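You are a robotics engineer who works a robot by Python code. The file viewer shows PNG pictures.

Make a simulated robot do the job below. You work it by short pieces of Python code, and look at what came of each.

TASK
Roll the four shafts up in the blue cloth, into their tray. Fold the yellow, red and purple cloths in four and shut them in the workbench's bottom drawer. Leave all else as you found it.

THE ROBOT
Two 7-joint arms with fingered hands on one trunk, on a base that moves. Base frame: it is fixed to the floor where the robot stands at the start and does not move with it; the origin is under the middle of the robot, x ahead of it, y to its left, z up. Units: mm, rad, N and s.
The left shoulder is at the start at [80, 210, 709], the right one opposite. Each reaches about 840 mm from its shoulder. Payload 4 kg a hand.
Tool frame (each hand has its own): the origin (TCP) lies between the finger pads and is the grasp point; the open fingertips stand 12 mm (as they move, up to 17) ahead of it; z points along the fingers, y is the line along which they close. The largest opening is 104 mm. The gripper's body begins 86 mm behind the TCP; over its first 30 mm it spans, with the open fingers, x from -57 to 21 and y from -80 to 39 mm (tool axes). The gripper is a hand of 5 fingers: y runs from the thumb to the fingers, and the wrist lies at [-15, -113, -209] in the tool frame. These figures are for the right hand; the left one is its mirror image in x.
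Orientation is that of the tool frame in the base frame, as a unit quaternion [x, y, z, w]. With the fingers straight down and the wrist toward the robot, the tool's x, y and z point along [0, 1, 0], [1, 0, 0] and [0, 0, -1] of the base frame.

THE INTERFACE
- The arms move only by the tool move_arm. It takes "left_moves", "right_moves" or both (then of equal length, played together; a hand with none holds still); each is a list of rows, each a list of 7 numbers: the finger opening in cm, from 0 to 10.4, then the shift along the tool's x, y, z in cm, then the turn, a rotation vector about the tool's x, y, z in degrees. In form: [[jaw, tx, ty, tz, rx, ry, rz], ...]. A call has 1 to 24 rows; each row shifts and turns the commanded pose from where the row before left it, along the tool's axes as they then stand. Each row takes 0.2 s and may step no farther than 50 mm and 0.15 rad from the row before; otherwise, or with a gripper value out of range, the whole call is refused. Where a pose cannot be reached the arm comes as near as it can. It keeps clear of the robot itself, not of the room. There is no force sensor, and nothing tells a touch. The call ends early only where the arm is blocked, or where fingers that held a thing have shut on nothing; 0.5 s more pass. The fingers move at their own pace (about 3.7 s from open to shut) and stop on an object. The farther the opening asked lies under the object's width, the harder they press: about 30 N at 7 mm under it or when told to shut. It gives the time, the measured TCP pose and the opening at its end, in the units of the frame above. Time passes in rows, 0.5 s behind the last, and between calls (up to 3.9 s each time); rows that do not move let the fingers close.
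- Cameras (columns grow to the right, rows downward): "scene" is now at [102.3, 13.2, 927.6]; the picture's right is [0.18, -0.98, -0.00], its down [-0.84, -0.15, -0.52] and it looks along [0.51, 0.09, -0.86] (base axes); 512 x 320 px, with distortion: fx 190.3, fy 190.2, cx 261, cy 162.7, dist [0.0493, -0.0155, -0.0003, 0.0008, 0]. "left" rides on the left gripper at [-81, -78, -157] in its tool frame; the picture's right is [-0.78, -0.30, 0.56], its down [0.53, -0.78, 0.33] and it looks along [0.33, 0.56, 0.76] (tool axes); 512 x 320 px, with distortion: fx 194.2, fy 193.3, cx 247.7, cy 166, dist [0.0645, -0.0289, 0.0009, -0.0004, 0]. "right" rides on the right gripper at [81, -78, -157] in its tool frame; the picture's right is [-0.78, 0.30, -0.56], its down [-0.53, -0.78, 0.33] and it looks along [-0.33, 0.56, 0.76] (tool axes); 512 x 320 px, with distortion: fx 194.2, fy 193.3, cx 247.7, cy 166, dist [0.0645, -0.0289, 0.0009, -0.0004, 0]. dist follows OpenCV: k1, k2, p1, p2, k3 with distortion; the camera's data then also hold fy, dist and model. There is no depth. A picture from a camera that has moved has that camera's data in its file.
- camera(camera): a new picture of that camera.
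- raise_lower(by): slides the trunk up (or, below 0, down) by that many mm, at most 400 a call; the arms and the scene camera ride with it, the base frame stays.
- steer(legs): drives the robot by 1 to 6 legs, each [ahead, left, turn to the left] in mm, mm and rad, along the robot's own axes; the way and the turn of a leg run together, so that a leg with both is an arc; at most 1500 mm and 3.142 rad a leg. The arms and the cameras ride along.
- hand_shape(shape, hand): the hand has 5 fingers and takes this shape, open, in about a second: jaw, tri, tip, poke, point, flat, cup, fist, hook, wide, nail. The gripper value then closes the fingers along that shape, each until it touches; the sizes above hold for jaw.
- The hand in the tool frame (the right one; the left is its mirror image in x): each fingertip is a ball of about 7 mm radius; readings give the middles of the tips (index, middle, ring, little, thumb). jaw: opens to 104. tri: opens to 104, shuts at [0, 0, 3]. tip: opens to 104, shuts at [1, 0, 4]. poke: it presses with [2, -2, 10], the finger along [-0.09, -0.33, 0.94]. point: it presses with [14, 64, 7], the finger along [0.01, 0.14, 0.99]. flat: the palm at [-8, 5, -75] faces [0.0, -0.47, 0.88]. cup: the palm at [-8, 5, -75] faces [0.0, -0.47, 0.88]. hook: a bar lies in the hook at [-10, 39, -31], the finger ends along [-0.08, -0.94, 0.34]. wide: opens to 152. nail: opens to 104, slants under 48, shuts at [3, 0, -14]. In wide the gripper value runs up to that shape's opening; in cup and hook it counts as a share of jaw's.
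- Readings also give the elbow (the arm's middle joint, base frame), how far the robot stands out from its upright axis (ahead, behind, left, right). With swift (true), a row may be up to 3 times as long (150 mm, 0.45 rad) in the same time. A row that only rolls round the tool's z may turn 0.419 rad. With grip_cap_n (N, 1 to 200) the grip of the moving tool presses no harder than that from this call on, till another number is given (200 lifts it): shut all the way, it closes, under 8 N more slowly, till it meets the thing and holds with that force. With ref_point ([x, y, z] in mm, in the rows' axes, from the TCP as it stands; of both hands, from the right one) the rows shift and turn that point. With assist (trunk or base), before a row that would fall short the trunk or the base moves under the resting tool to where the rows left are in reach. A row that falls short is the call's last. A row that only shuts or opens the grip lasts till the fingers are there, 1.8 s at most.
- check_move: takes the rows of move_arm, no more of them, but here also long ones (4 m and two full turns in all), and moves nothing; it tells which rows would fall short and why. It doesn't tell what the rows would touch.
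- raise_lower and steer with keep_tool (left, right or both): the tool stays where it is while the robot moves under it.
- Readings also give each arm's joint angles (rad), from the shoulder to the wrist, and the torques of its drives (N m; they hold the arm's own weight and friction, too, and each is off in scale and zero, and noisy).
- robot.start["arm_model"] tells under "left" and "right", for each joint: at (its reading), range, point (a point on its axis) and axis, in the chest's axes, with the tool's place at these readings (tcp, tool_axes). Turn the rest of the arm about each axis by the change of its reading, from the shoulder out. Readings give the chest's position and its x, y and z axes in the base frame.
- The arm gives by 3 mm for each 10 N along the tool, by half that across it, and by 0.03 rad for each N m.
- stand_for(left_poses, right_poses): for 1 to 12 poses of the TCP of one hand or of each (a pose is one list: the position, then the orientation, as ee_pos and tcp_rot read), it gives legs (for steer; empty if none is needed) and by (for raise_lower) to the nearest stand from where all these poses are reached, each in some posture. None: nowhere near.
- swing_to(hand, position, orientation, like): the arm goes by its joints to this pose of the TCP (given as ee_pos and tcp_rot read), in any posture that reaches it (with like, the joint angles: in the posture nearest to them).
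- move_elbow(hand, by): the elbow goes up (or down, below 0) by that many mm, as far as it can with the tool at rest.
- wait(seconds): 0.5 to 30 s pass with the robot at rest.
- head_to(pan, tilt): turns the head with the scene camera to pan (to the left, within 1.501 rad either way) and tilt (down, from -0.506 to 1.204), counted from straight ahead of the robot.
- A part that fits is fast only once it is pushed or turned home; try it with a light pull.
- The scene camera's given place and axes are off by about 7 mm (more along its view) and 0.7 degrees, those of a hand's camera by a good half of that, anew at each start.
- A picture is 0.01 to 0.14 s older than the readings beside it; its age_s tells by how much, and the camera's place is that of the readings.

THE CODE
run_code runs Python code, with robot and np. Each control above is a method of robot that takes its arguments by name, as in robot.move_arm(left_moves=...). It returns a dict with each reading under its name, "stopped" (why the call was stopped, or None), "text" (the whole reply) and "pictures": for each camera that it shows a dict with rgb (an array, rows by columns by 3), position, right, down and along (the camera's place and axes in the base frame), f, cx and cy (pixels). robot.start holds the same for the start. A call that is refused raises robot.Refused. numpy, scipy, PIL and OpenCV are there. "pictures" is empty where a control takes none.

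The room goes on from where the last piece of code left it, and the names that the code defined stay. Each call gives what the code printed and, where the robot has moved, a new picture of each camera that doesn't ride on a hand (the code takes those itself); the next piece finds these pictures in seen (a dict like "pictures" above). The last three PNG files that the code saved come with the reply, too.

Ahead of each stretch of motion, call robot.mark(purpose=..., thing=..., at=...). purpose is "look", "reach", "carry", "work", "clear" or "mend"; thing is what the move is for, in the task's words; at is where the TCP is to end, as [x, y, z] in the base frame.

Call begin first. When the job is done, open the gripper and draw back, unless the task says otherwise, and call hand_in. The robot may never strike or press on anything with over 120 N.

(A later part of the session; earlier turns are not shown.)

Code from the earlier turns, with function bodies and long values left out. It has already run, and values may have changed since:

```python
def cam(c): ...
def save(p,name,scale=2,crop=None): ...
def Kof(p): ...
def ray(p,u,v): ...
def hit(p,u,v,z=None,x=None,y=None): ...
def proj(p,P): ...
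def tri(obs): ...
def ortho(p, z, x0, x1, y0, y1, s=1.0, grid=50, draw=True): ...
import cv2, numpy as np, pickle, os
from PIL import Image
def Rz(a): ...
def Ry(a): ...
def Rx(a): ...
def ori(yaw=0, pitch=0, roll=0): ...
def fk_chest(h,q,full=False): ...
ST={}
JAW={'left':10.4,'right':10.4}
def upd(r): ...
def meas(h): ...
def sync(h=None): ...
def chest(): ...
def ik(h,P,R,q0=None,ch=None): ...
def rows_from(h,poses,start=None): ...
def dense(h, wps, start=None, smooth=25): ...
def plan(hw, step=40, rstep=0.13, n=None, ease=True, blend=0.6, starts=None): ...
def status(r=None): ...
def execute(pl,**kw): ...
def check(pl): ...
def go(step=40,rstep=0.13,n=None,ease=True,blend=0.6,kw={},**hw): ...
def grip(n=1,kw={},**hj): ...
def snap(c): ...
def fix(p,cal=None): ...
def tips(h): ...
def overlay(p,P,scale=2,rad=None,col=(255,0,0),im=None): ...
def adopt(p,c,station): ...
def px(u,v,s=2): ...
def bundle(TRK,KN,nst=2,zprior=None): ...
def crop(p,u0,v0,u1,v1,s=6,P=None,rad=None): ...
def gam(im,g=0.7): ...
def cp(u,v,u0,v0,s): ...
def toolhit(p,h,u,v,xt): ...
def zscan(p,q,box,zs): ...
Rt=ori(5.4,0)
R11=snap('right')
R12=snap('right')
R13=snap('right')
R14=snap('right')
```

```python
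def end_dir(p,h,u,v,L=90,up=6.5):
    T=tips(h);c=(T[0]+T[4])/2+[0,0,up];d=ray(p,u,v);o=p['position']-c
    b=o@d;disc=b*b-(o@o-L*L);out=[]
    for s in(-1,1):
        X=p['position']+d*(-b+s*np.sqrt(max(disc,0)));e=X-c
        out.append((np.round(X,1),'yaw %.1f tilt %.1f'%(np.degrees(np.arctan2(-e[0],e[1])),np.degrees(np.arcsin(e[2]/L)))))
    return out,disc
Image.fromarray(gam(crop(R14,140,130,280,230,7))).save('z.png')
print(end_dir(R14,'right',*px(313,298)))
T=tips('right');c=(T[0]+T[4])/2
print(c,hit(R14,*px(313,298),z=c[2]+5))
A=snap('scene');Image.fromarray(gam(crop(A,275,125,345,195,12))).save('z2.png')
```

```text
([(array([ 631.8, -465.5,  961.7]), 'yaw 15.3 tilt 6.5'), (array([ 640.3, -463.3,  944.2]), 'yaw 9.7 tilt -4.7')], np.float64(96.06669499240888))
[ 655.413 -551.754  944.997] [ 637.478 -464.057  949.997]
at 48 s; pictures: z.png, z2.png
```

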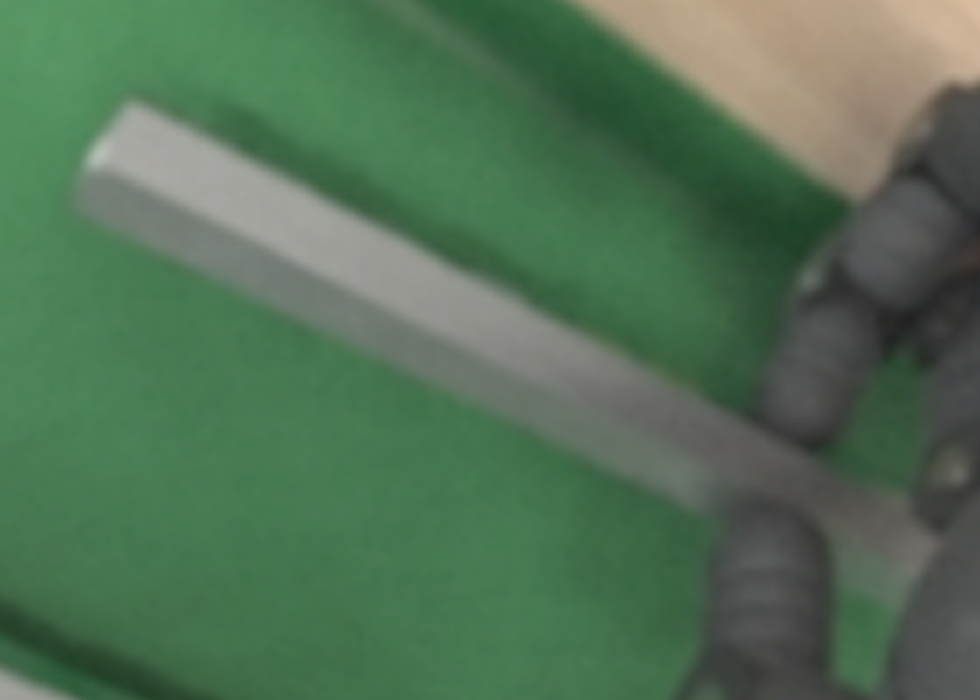

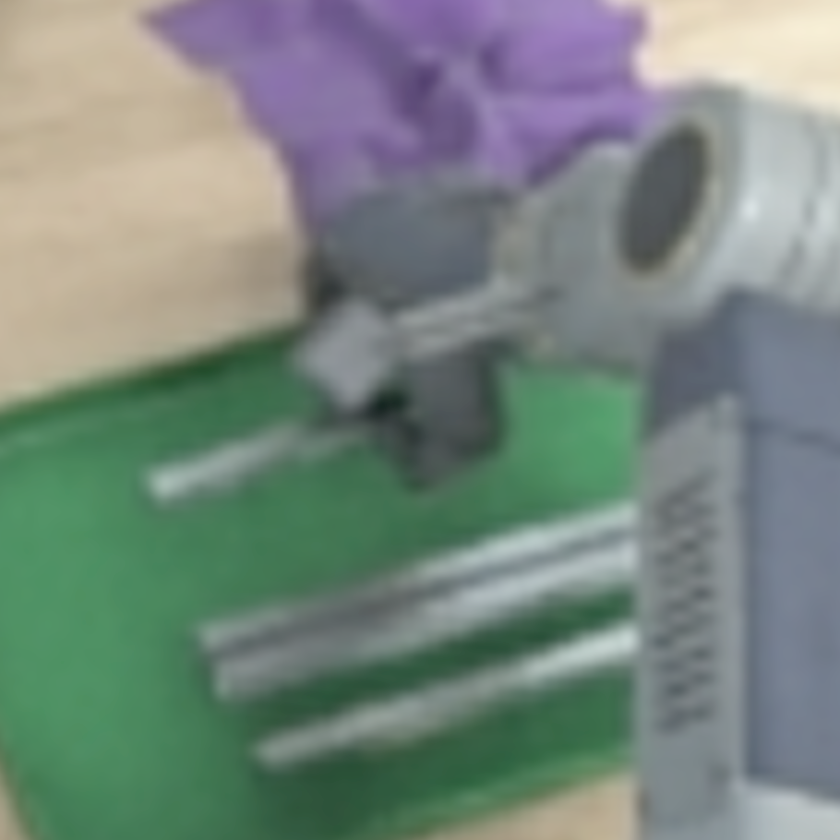

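```python
print('held end',tri([(R14,)+cp(110,137,140,130,7),(A,)+cp(152,478,275,125,12)]))
print('T3 end',tri([(R14,)+px(201,432),(A,)+cp(200,635,275,125,12)]))
print('T1 end',tri([(R14,)+px(66,604),(A,)+cp(258,750,275,125,12)]))
for z in (944,950,960,974): X=hit(R14,*cp(110,137,140,130,7),z=z);print(X,np.linalg.norm(X-c-[0,0,5]),(proj(A,X)[0]-[275,125]+.5)*12)
print(hit(A,*cp(200,635,275,125,12),z=927),hit(R14,*px(201,432),z=927))
```

```text
held end (array([ 637.945, -462.877,  954.792]), array([3.4, 3.4]))
T3 end (array([ 588.964, -464.609,  933.994]), array([1.8, 1.8]))
T1 end (array([ 543.465, -468.145,  933.687]), array([1.9, 1.9]))
[ 639.704 -463.03   944.   ] 90.3026839811973 [153.905 501.997]
[ 636.811 -463.787  950.   ] 89.91152583483476 [160.652 497.394]
[ 631.99  -465.049  960.   ] 90.36778580454708 [172.151 489.552]
[ 625.24  -466.816  974.   ] 93.27887984192962 [188.801 478.197]
[ 594.554 -465.749  927.   ] [ 588.53  -465.277  927.   ]
at 48 s; pictures: none, as the robot has not moved
```

```python
robot.mark(purpose="carry", thing="first shaft onto the blue cloth", at=[669,-199,906])
Rc_=ori(-4.5)
go(right=[([657,-535,948],ori(5)),([663,-350,950],ori(-1)),([669,-215,940],Rc_),([669,-199,918],Rc_)],step=[16,32,32,12])
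print(ST['right_fingertips'],tips('right'),ST['right_joint torques'])
R15=snap('right');save(R15,'r.png');A=snap('scene');Lp=snap('left')
T=tips('right');c=(T[0]+T[4])/2
Image.fromarray(ortho(R15,c[2]+5,560,760,-330,-70,3.5,grid=10)).save('o.png')
save(Lp,'l.png')
```

```text
t=51.2 | L [ 456.8    4.9 1022.9] w=103.7 err [0.  0.5 0. ] 0.2deg | R [ 668.8 -198.3  917.5] w=8.6 err [-0.2  0.7 -0.5] 0.3deg 
[[3.4, 10.9, -13.9], [-8.1, -2.8, -59.4], [-24.7, -4.4, -65.6], [-37.2, -5.2, -69.8], [3.1, -13.8, -15.6]] [[ 679.885 -195.725  931.431]
 [ 665.233 -206.161  976.891]
 [ 662.377 -222.594  983.085]
 [ 660.631 -234.999  987.281]
 [ 655.227 -194.173  933.061]] [-0.09, 12.06, 0.31, 6.56, -0.5, 0.66, -0.03]
at 51 s; pictures: scene, r.png, o.png, l.png
```

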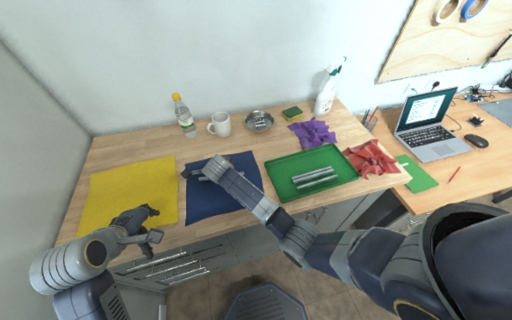

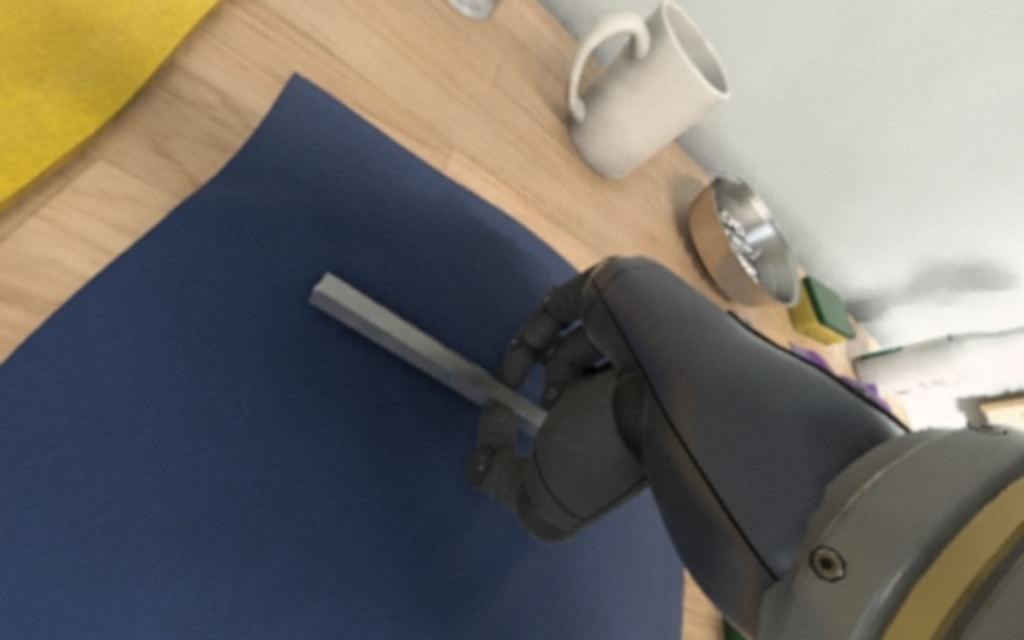

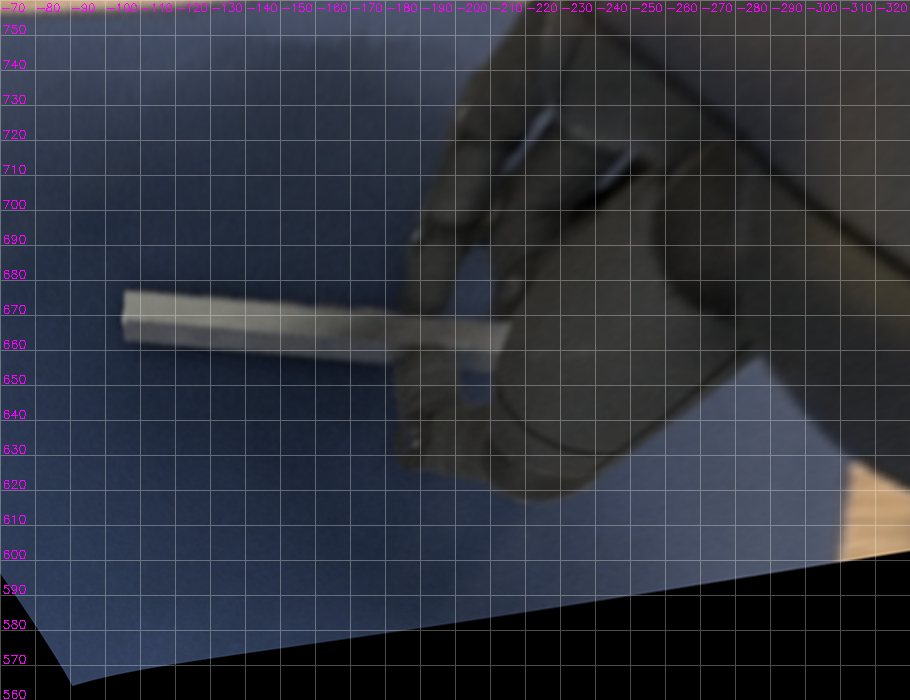

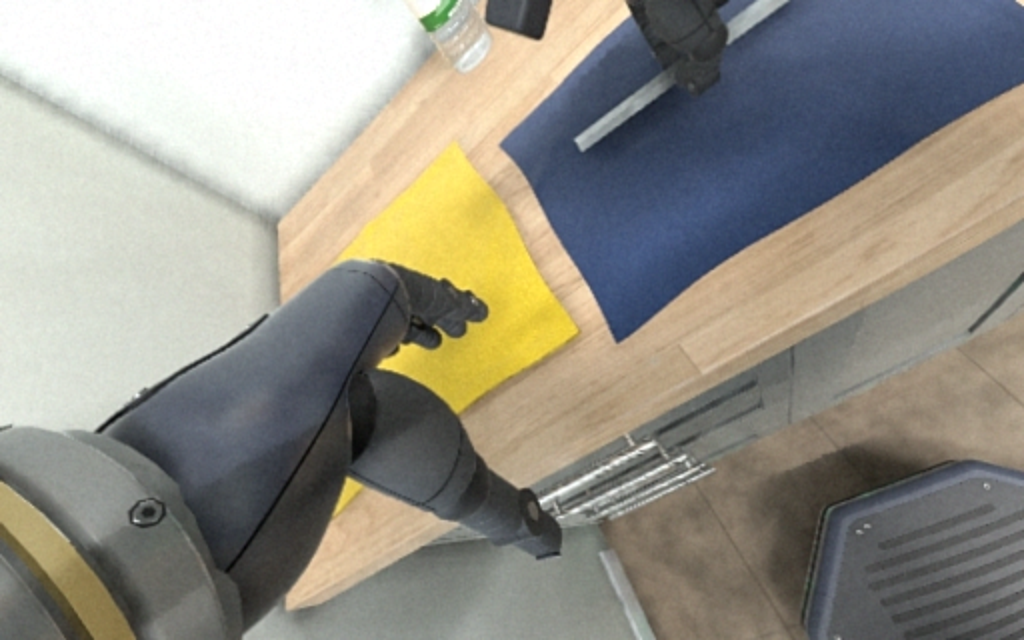

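```python
Rc_=ori(0.8)
go(right=[([669,-199.5,910],Rc_),([669,-199.5,906],Rc_)],step=[5,3],rstep=0.05)
print(tips('right')[[0,4]],ST['right_joint torques'])
R16=snap('right')
robot.mark(purpose="clear", thing="first shaft", at=[669,-200,930])
grip(right=2.4)
R17=snap('right')
robot.mark(purpose="reach", thing="second shaft", at=[623,-553,934])
Rt=ori(4.6)
go(right=[([669,-201,930],Rc_,2.4),([660,-270,962],ori(2),3.5),([630,-500,966],ori(4),5.0),([623,-553,948],Rt,5.0)],step=[12,35,45,25])
print(ST['right_fingertips'],tips('right')[[0,4]])
R18=snap('right');Lp=snap('left')
Image.fromarray(np.hstack([gam(crop(k,140,120,320,280,3.5)) for k in(R16,R17)])).save('z.png')
Image.fromarray(ortho(R18,927,510,680,-680,-430,4,grid=10)).save('o.png')
Image.fromarray(ortho(Lp,923,480,820,-380,-20,2.4,grid=20)).save('o2.png')
```

```text
t=53.2 | L [ 456.7    4.9 1022.9] w=103.7 err [-0.1  0.5  0. ] 0.0deg | R [ 668.9 -198.9  905.6] w=8.6 err [-0.1  0.6 -0.4] 0.4deg 
[[ 679.751 -195.349  919.501]
 [ 656.463 -196.943  920.174]] [-0.59, 11.49, 0.0, 5.31, -0.3, 0.59, 0.03]
t=54.7 | L [ 456.9    4.9 1022.9] w=103.7 err [0.1 0.5 0. ] 0.0deg | R [ 668.5 -199.4  904.8] w=24.1 err [-0.5  0.1 -1.2] 0.4deg 
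t=58.3 | L [ 456.8    4.  1023.1] w=103.7 err [ 0.  -0.4  0.2] 0.0deg | R [ 622.9 -552.6  947.5] w=49.7 err [-0.1  0.4 -0.5] 0.2deg 
[[1.2, 31.8, -13.4], [-8.8, -4.2, -47.7], [-24.5, -7.2, -55.0], [-36.0, -7.3, -61.9], [0.2, -32.9, -14.1]] [[ 654.515 -548.818  960.859]
 [ 590.115 -555.114  961.645]]
at 58 s; pictures: scene, z.png, o.png, o2.png
```

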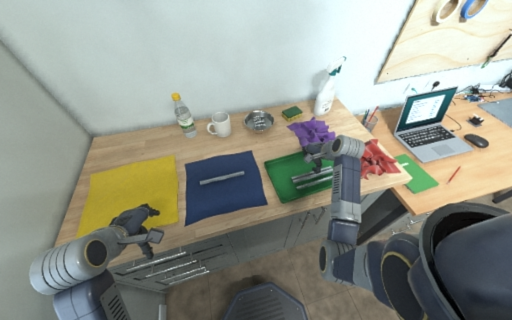

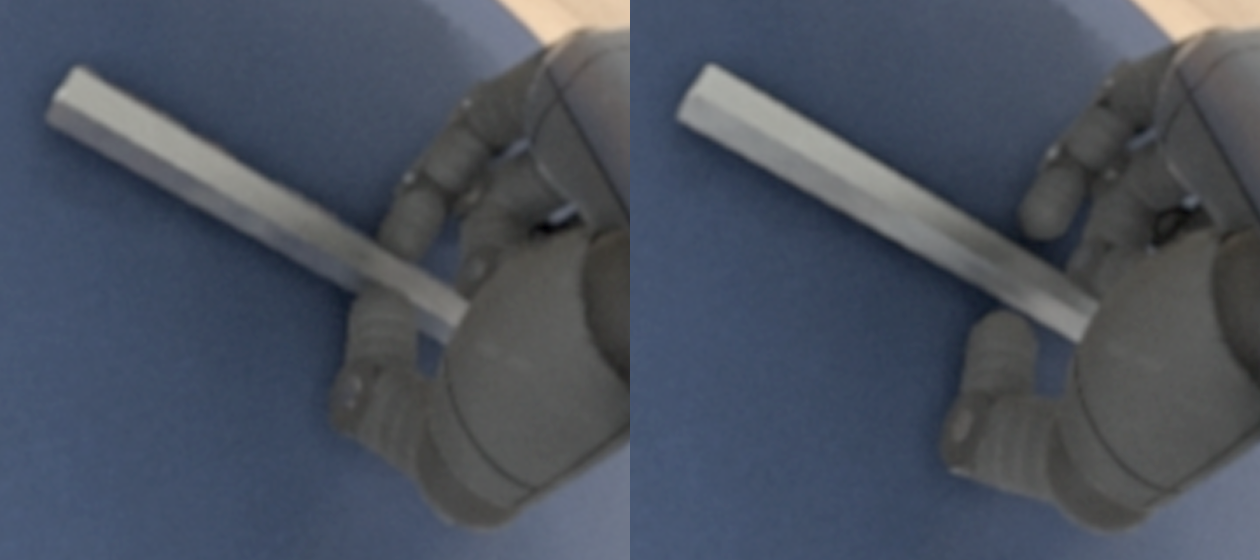

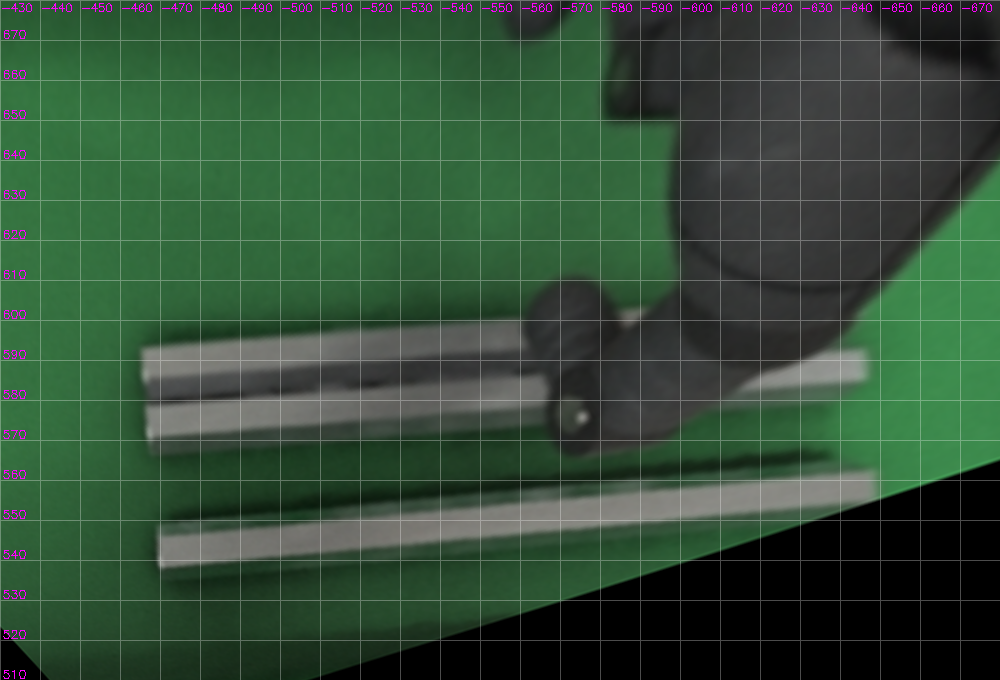

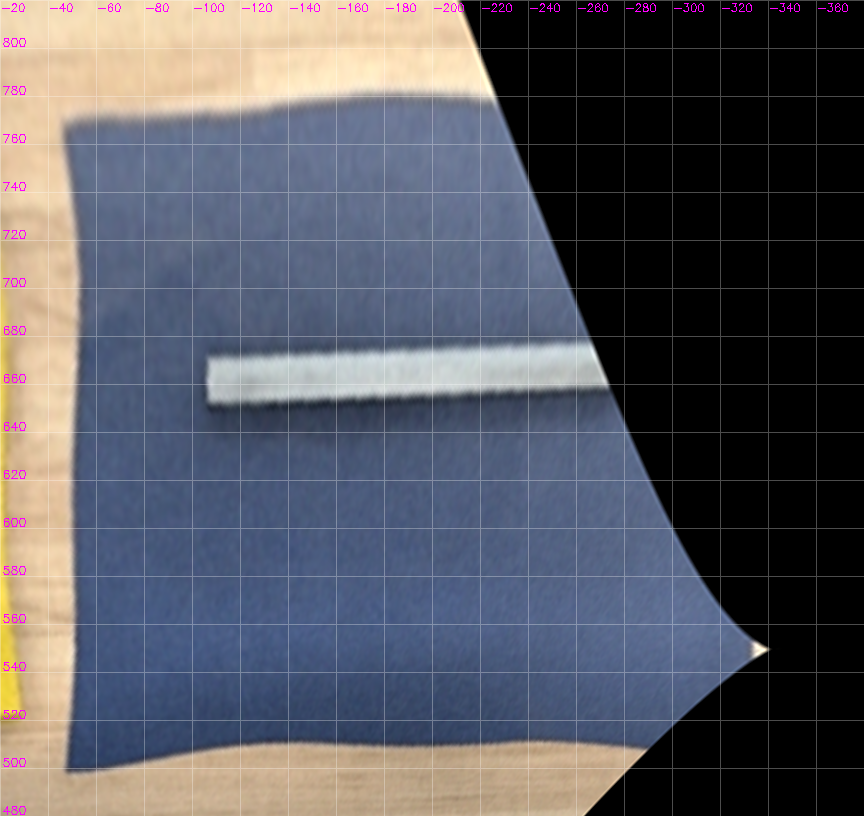

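```python
robot.mark(purpose="reach", thing="second shaft", at=[646,-553,905])
go(right=[([621.5,-554,926],Rt,5.0),([621.5,-554,916.5],Rt,5.0),([632,-553,915.5],Rt,5.0),([645,-552,914],Rt,4.2),([646,-552,914],Rt,2.4)],step=[11,4,4,5,0.4],blend=0.3)
print(ST['right_fingertips'],tips('right')[[0,4]],ST['right_joint torques'])
R19=snap('right');save(R19,'r.png')
Image.fromarray(ortho(R19,927,510,700,-680,-430,4,grid=10)).save('o.png')
```

```text
t=62.6 | L [ 456.8    4.1 1023.1] w=103.7 err [ 0.  -0.3  0.2] 0.0deg | R [ 646.1 -551.8  913.7] w=24.5 err [ 0.1  0.2 -0.3] 0.1deg 
[[3.8, 18.4, -14.0], [-9.3, -4.1, -46.7], [-24.5, -7.2, -55.0], [-36.0, -7.3, -61.9], [3.8, -20.3, -15.0]] [[ 664.114 -546.511  927.719]
 [ 625.538 -549.627  928.667]] [-0.23, 9.56, -0.17, 6.06, 0.44, 0.71, 0.01]
at 63 s; pictures: scene, r.png, o.png
```

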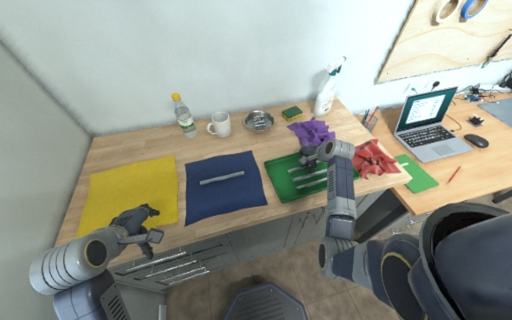

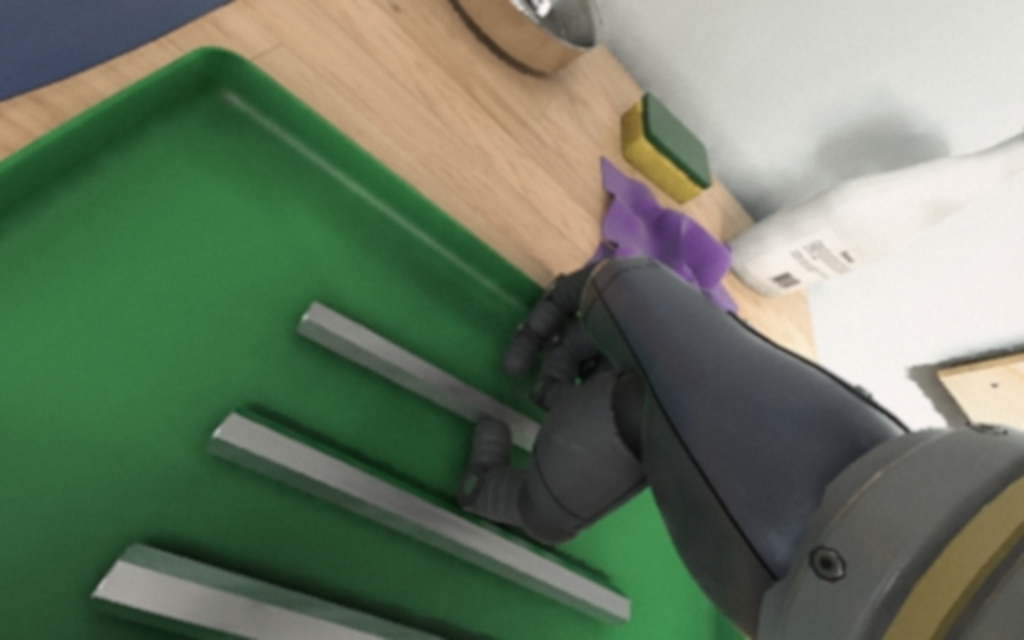

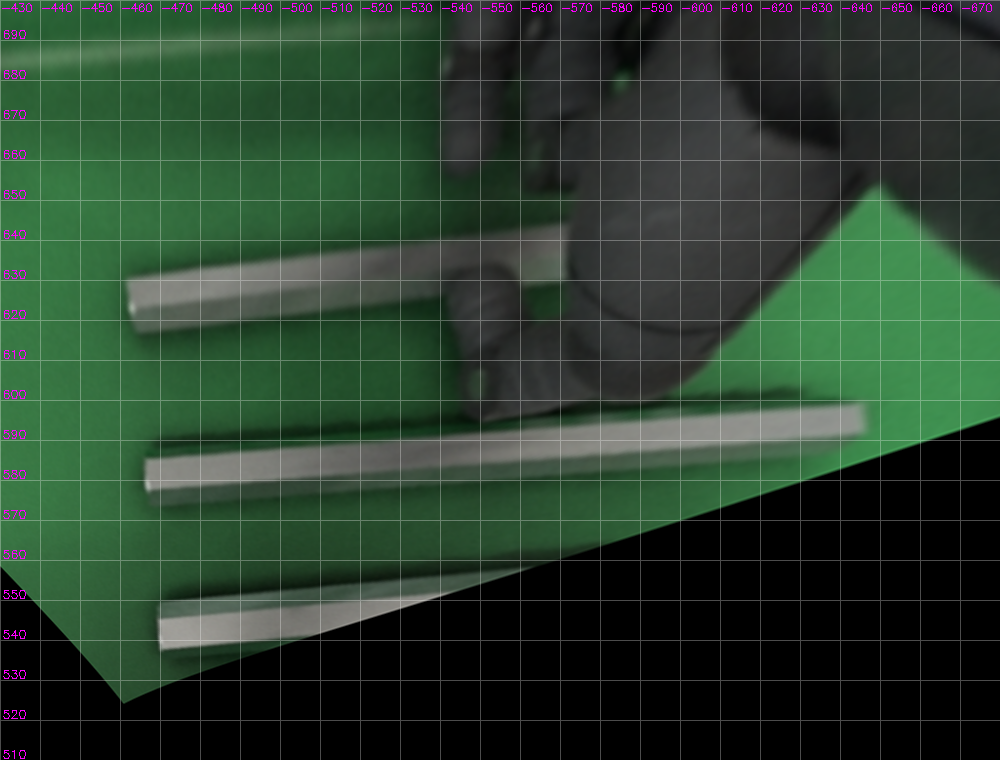

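```python
Rt=ori(7)
go(right=[([649,-554.5,910],Rt,2.4),([650,-554.5,903.5],Rt,2.4)],step=4)
print(tips('right')[[0,4]],ST['right_joint torques'])
grip(right=0,n=2,kw=dict(grip_cap_n=8))
robot.mark(purpose="carry", thing="second shaft onto the blue cloth", at=[648,-199,918])
go(right=[([650,-554.5,925],Rt),([650,-548,942],Rt)],step=[7,14])
print(tips('right')[[0,4]],ST['right_joint torques'])
R20=snap('right');save(R20,'r.png')
```

```text
t=63.8 | L [ 456.3    4.4 1023.2] w=103.7 err [-0.5  0.   0.3] 0.1deg | R [ 650.4 -553.8  906.5] w=24.5 err [0.4 0.7 3. ] 0.3deg 
[[ 668.125 -547.729  920.57 ]
 [ 629.721 -552.533  921.409]] [-0.23, 8.33, -0.2, 4.28, 0.1, 0.53, -0.06]
t=65.5 | L [ 456.6    4.4 1023.1] w=103.7 err [-0.2  0.   0.2] 0.1deg | R [ 651.7 -553.6  906.3] w=11.2 err [1.7 0.9 2.8] 0.5deg 
t=67.2 | L [ 456.9    4.1 1023.1] w=103.7 err [ 0.1 -0.3  0.2] 0.0deg | R [ 650.4 -547.3  942.4] w=8.6 err [0.4 0.7 0.4] 0.2deg 
[[ 661.498 -541.74   956.386]
 [ 637.423 -545.858  957.194]] [-0.59, 9.72, -0.42, 6.4, 0.47, 0.67, 0.04]
at 67 s; pictures: scene, r.png
```

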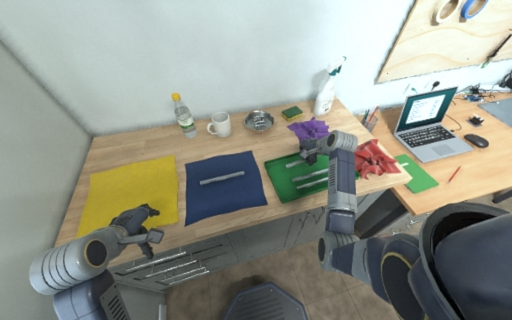

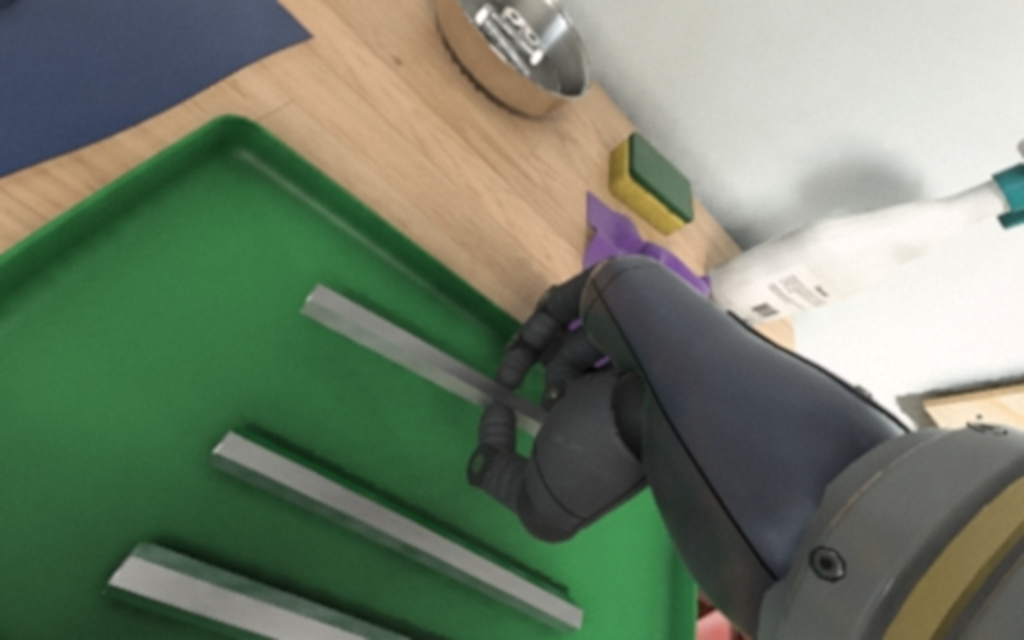

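```python
Rc_=ori(1.5)
go(right=[([650,-520,948],ori(6)),([648,-350,950],ori(3)),([646.5,-215,940],Rc_),([646.5,-199.5,922],Rc_)],step=[20,32,32,10])
print(tips('right')[[0,4]])
R21=snap('right');save(R21,'r.png');Lp=snap('left')
T=tips('right');c=(T[0]+T[4])/2
Image.fromarray(ortho(R21,c[2]+4,600,720,-260,-70,4,grid=10)).save('o.png')
Image.fromarray(gam(crop(Lp,260,0,420,100,6))).save('l.png')
```

```text
t=71.2 | L [ 456.9    4.9 1022.9] w=103.7 err [0.1 0.5 0. ] 0.2deg | R [ 646.3 -199.6  921.5] w=8.6 err [-0.2 -0.1 -0.5] 0.2deg 
[[ 657.892 -195.243  935.512]
 [ 633.528 -196.966  936.308]]
at 71 s; pictures: scene, r.png, o.png, l.png
```

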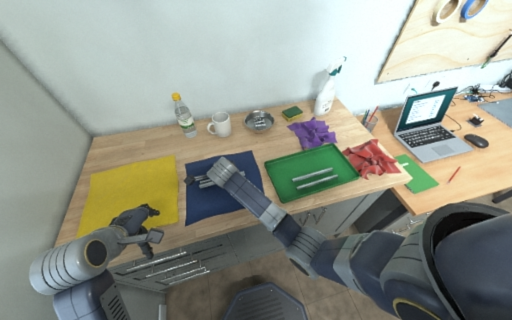

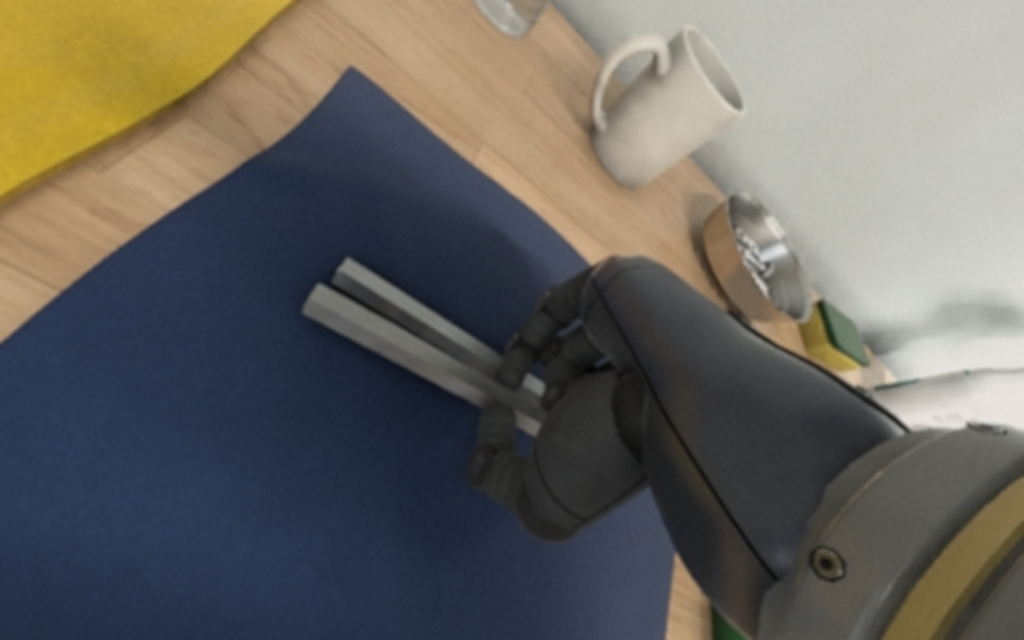

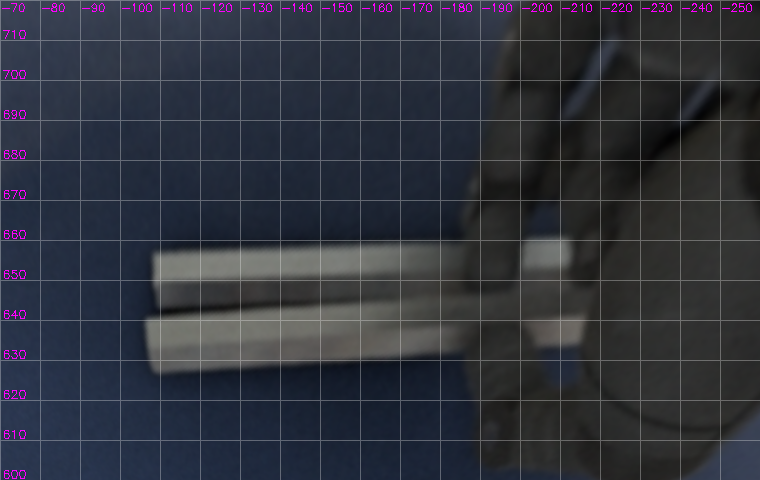

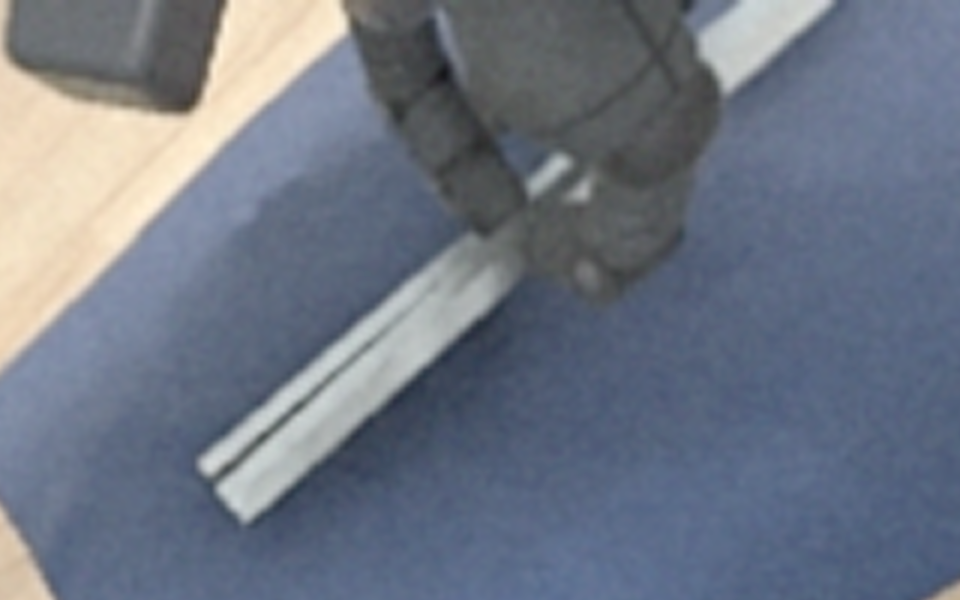

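```python
Rc_=ori(-0.3)
go(right=[([650,-199.5,917],Rc_)],n=3,ease=False)
print(tips('right')[[0,4]],ST['right_joint torques'])
robot.mark(purpose="clear", thing="second shaft", at=[650,-200,935])
grip(right=2.2)
R22=snap('right')
Image.fromarray(ortho(R22,925,600,720,-260,-70,4,grid=10)).save('o2.png')
robot.mark(purpose="reach", thing="third shaft", at=[603,-558,916])
Rt=ori(4.6)
go(right=[([650,-201,935],Rc_,2.2),([645,-270,960],ori(2),3.5),([612,-505,962],ori(4),5.0),([603,-558,936],Rt,5.0)],step=[12,35,45,25])
print(ST['right_fingertips'],tips('right')[[0,4]])
R23=snap('right');Lp=snap('left')
Image.fromarray(ortho(R23,927,500,680,-680,-430,4,grid=10)).save('o.png')
Image.fromarray(gam(crop(Lp,260,0,420,100,6))).save('l.png')
```

```text
t=72.1 | L [ 456.9    4.9 1022.9] w=103.7 err [0.1 0.5 0. ] 0.0deg | R [ 649.7 -199.8  916. ] w=8.6 err [-0.3 -0.3 -1. ] 0.2deg 
[[ 659.651 -195.728  929.772]
 [ 637.05  -196.764  930.836]] [-0.17, 11.52, 0.14, 6.47, -0.57, 0.72, 0.0]
t=73.5 | L [ 456.8    4.9 1022.9] w=103.7 err [0.  0.5 0. ] 0.2deg | R [ 649.8 -199.8  916.5] w=22.0 err [-0.2 -0.3 -0.5] 0.2deg 
t=76.7 | L [ 456.8    4.  1023.1] w=103.7 err [ 0.  -0.4  0.2] 0.0deg | R [ 602.6 -558.7  936.5] w=49.7 err [-0.4 -0.7  0.5] 0.2deg 
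[[1.4, 32.4, -13.0], [-9.2, -3.1, -46.4], [-25.4, -6.4, -55.0], [-36.5, -8.1, -62.0], [-0.3, -33.2, -12.9]] [[ 634.817 -554.657  949.401]
 [ 569.567 -561.635  949.498]]
at 77 s; pictures: scene, o2.png, o.png, l.png
```

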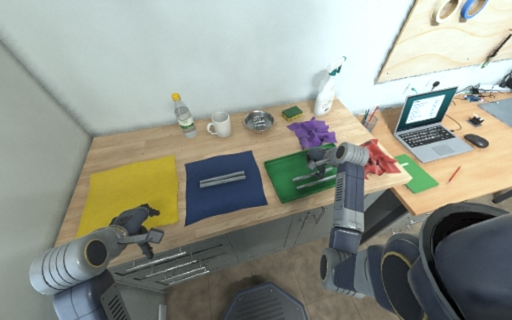

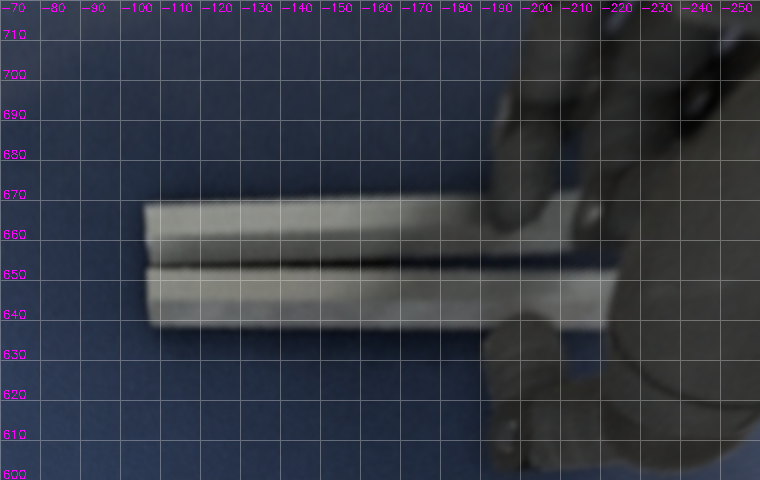

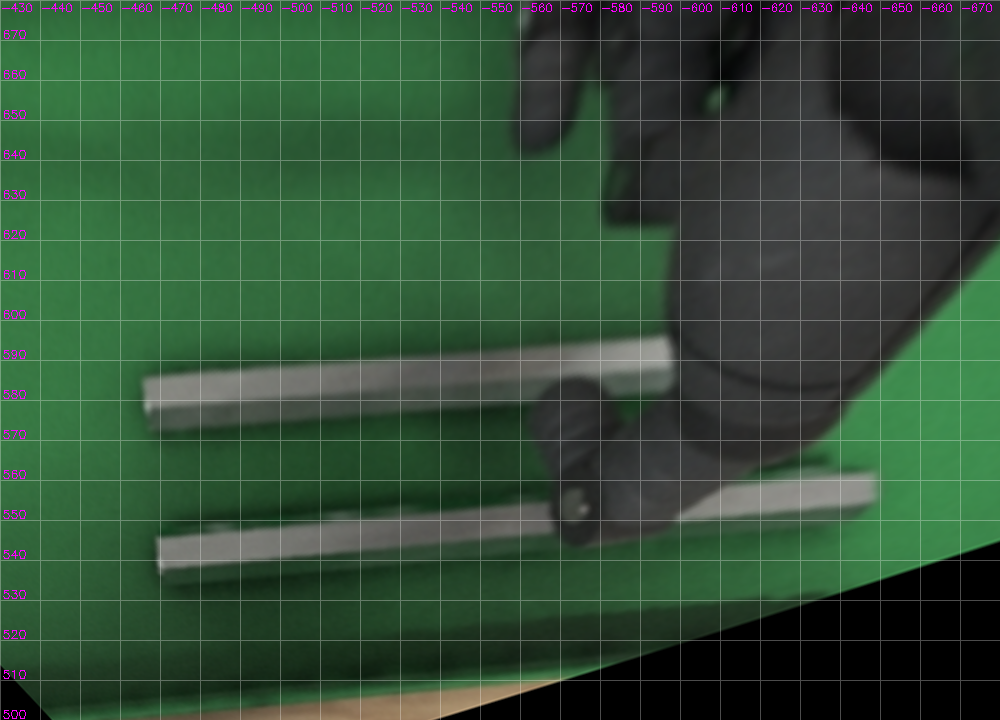

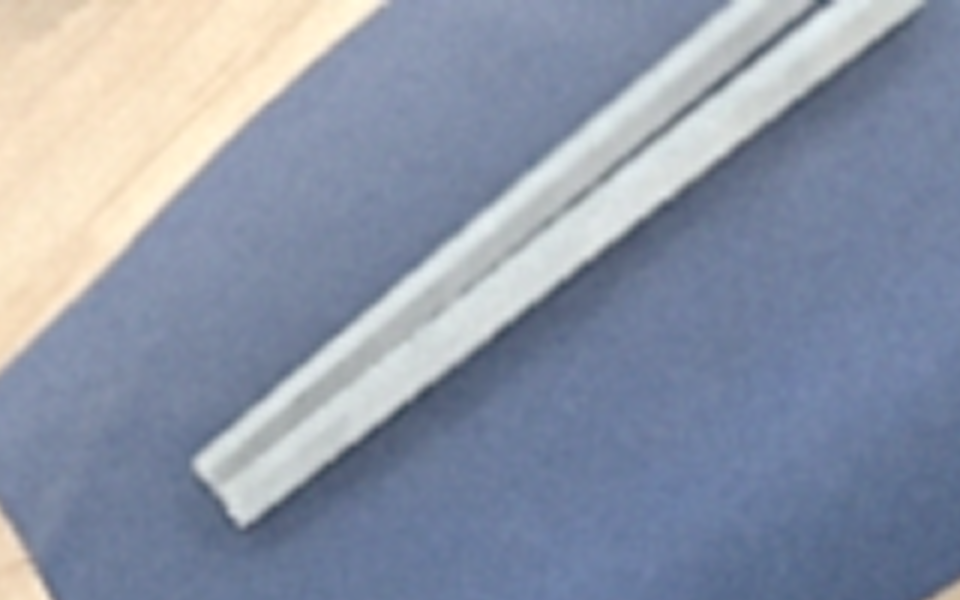

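```python
go(right=[([604,-558,916],Rt,5.0),([614,-557.2,914.5],Rt,2.4),([616.5,-557,911],Rt,2.4),([617,-557,903.5],Rt,2.4)],step=[10,2,4,5],blend=0.3)
print(tips('right')[[0,4]],ST['right_joint torques'])
R24=snap('right')
Image.fromarray(ortho(R24,927,510,680,-680,-430,4,grid=10)).save('o.png')
```

```text
t=79.4 | L [ 456.4    4.4 1023. ] w=103.7 err [-0.4  0.   0.1] 0.1deg | R [ 617.5 -557.8  906.5] w=23.8 err [ 0.5 -0.8  3. ] 0.4deg 
[[ 635.4   -553.714  920.732]
 [ 598.333 -556.901  921.437]] [-0.22, 6.98, -0.2, 4.18, 0.07, 0.3, -0.04]
at 80 s; pictures: scene, o.png
```

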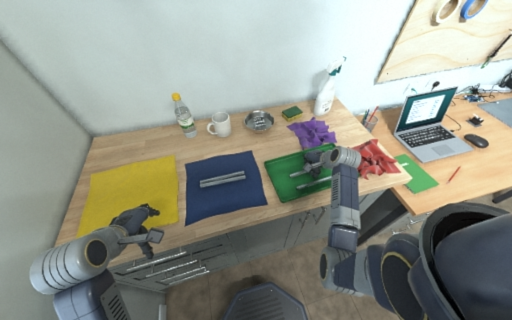

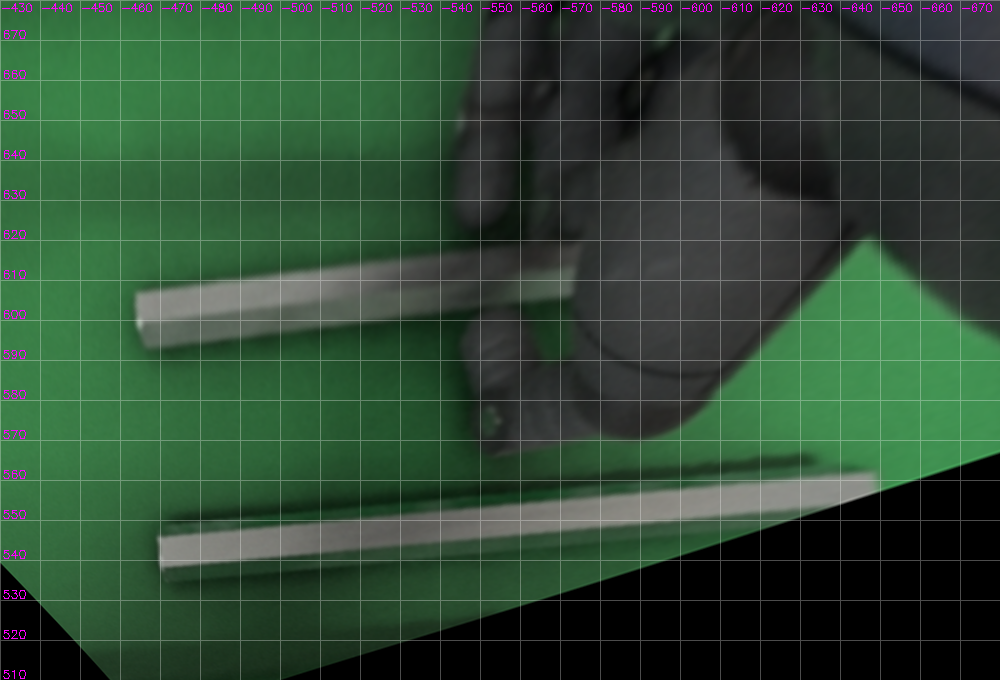

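```python
grip(right=0,n=2,kw=dict(grip_cap_n=8))
robot.mark(purpose="carry", thing="third shaft onto the blue cloth", at=[631,-201,916])
Rc_=ori(0)
go(right=[([617,-557,925],Rt),([617,-548,946],Rt)],step=[7,14])
assert ST['right_gripper_width']>5
go(right=[([622,-350,950],ori(2)),([630,-217,940],Rc_),([630,-201,922],Rc_)],step=[32,32,10])
print(tips('right')[[0,4]])
R25=snap('right');Lp=snap('left')
Image.fromarray(np.vstack([ortho(R25,z,600,700,-260,-70,4,grid=10) for z in(938,925)])).save('o.png')
Image.fromarray(gam(crop(Lp,260,0,420,100,6))).save('l.png')
```

```text
t=81.3 | L [ 456.5    4.2 1023.1] w=103.7 err [-0.3 -0.2  0.2] 0.1deg | R [ 617.8 -557.8  906.2] w=11.2 err [ 0.8 -0.8  2.7] 0.4deg 
t=83.6 | L [ 456.9    4.  1023.1] w=103.7 err [ 0.1 -0.4  0.2] 0.0deg | R [ 617.2 -547.8  945.6] w=8.3 err [ 0.2  0.2 -0.4] 0.2deg 
t=87.4 | L [ 456.9    5.  1022.9] w=103.7 err [0.1 0.6 0. ] 0.2deg | R [ 629.4 -200.7  921. ] w=7.9 err [-0.6  0.3 -1. ] 0.3deg 
[[ 638.932 -197.353  934.836]
 [ 616.83  -197.715  935.543]]
at 87 s; pictures: scene, o.png, l.png
```

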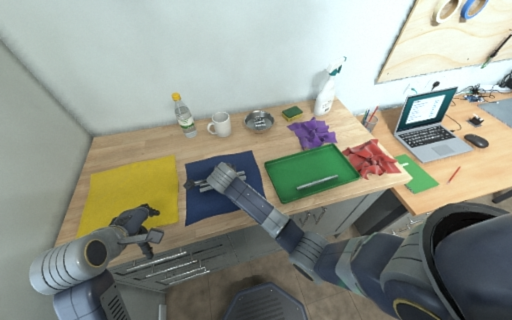

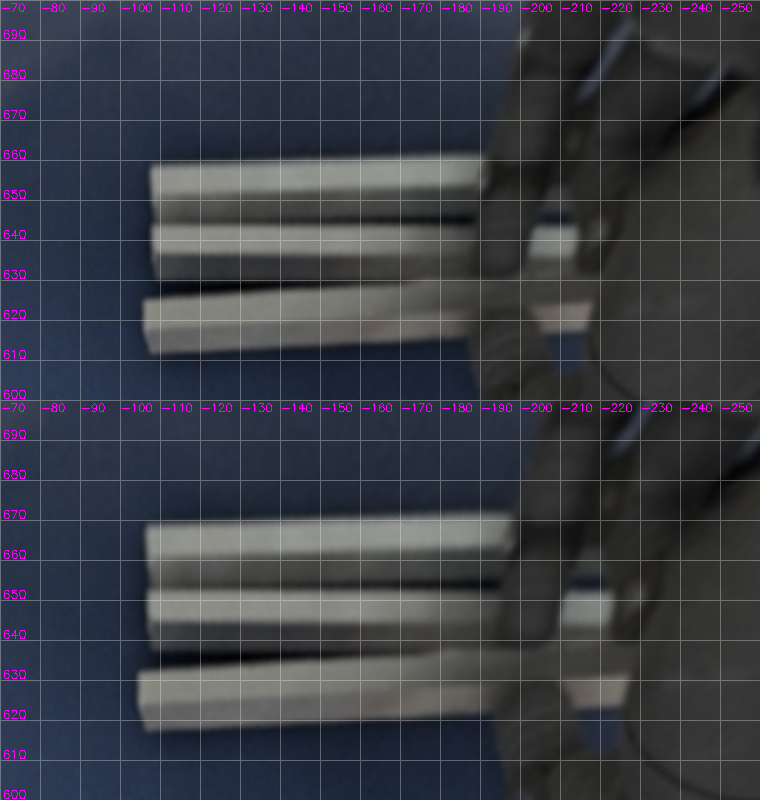

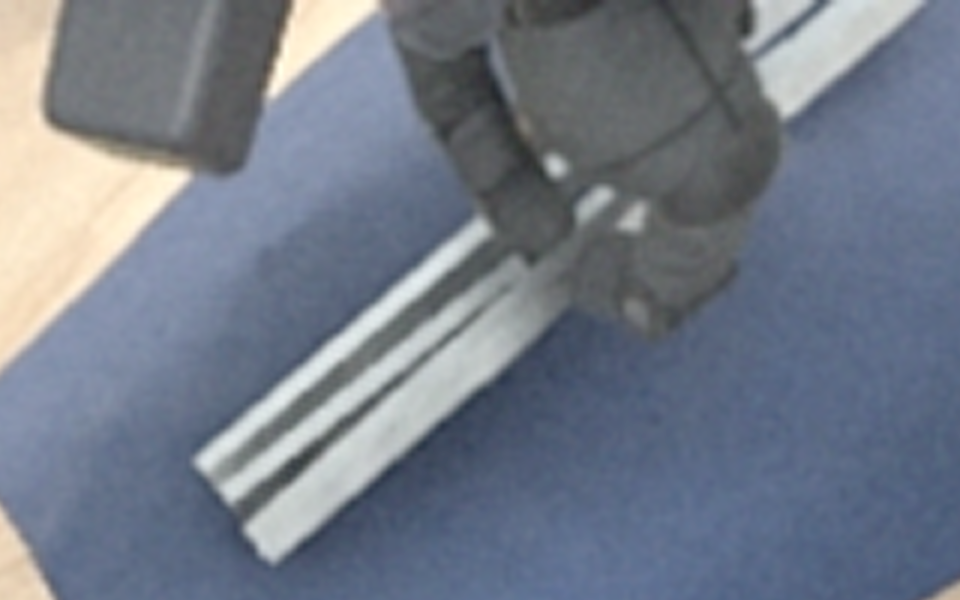

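```python
Rc_=ori(-1.5)
go(right=[([632.3,-201,916],Rc_)],n=3,ease=False)
robot.mark(purpose="clear", thing="third shaft", at=[632,-201,935])
grip(right=2.2)
R26=snap('right')
Image.fromarray(ortho(R26,925,600,720,-260,-70,4,grid=10)).save('o2.png')
robot.mark(purpose="reach", thing="fourth shaft", at=[600,-559,905])
Rt=ori(5.2)
go(right=[([632,-202,935],Rc_,2.2),([625,-270,960],ori(2),3.5),([578,-510,962],ori(4),5.0),([568,-561.5,936],Rt,5.0),([568,-561.5,918],Rt,5.0)],step=[12,35,45,25,9])
print(ST['right_fingertips'],tips('right')[[0,4]],ST['right_joint torques'])
R27=snap('right')
Image.fromarray(ortho(R27,927,480,640,-680,-430,4,grid=10)).save('o.png')
```

```text
t=88.6 | L [ 456.8    4.9 1022.9] w=103.7 err [0.  0.5 0. ] 0.0deg | R [ 632.1 -200.2  915.4] w=7.9 err [-0.2  0.8 -0.6] 0.3deg 
t=90.1 | L [ 456.8    4.9 1022.9] w=103.7 err [0.  0.5 0. ] 0.0deg | R [ 631.9 -200.4  915.3] w=24.1 err [-0.4  0.6 -0.7] 0.3deg 
t=93.6 | L [ 456.6    4.3 1023.2] w=103.7 err [-0.2 -0.1  0.3] 0.0deg | R [ 568.2 -562.3  919.8] w=50.4 err [ 0.2 -0.8  1.8] 0.2deg 
[[0.6, 31.7, -11.8], [-8.7, -4.2, -47.1], [-24.5, -7.1, -55.5], [-37.7, -8.1, -61.5], [1.1, -33.2, -12.9]] [[ 599.754 -558.88   931.51 ]
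 [ 535.07  -564.157  932.794]] [-0.2, 4.84, -0.28, 4.17, 0.18, 0.47, -0.06]
at 94 s; pictures: scene, o2.png, o.png
```

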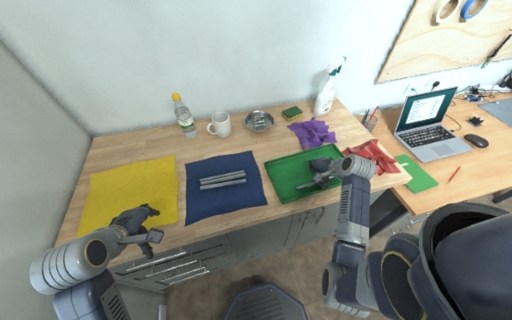

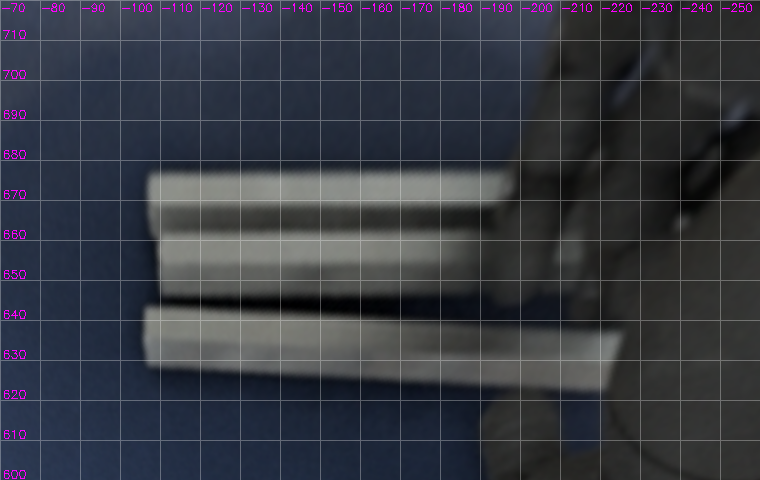

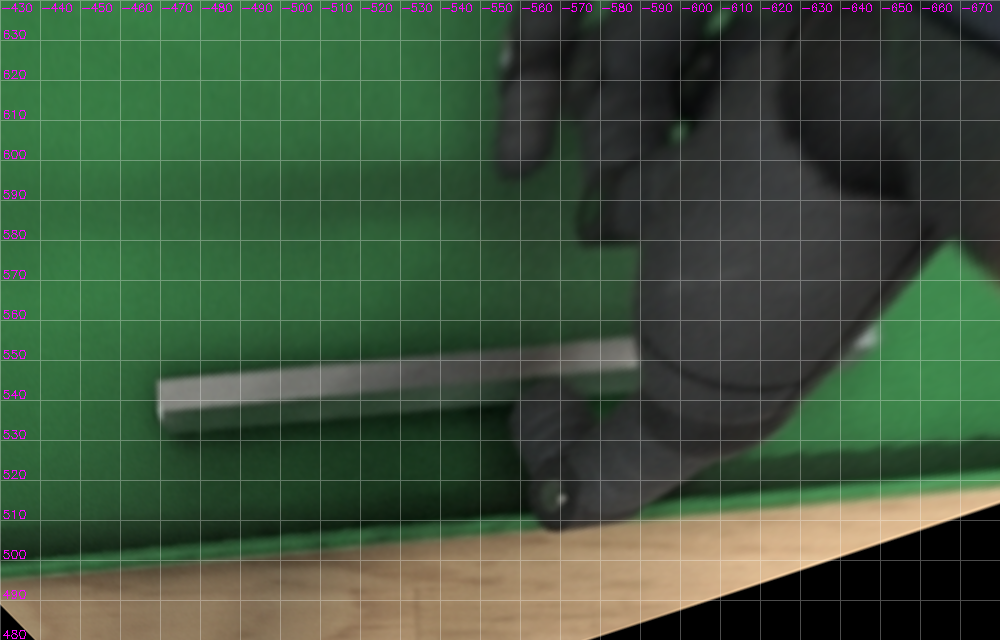

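```python
go(right=[([570,-558.5,918.5],Rt,5.0),([580,-558,914.5],Rt,5.0),([588,-558.5,912],Rt,2.4),([590,-558.5,903.5],Rt,2.4)],step=[4,5,1.5,5],blend=0.3)
print(tips('right')[[0,4]],ST['right_joint torques'])
R28=snap('right')
Image.fromarray(ortho(R28,927,490,650,-680,-430,4,grid=10)).save('o.png')
```

```text
t=96.5 | L [ 456.3    4.4 1023.1] w=103.7 err [-0.5  0.   0.2] 0.1deg | R [ 590.4 -559.   906.2] w=24.1 err [ 0.4 -0.5  2.7] 0.4deg 
[[ 608.438 -553.929  921.191]
 [ 570.979 -558.377  922.087]] [-0.35, 6.17, -0.28, 4.29, 0.12, 0.28, -0.02]
at 96 s; pictures: scene, o.png
```

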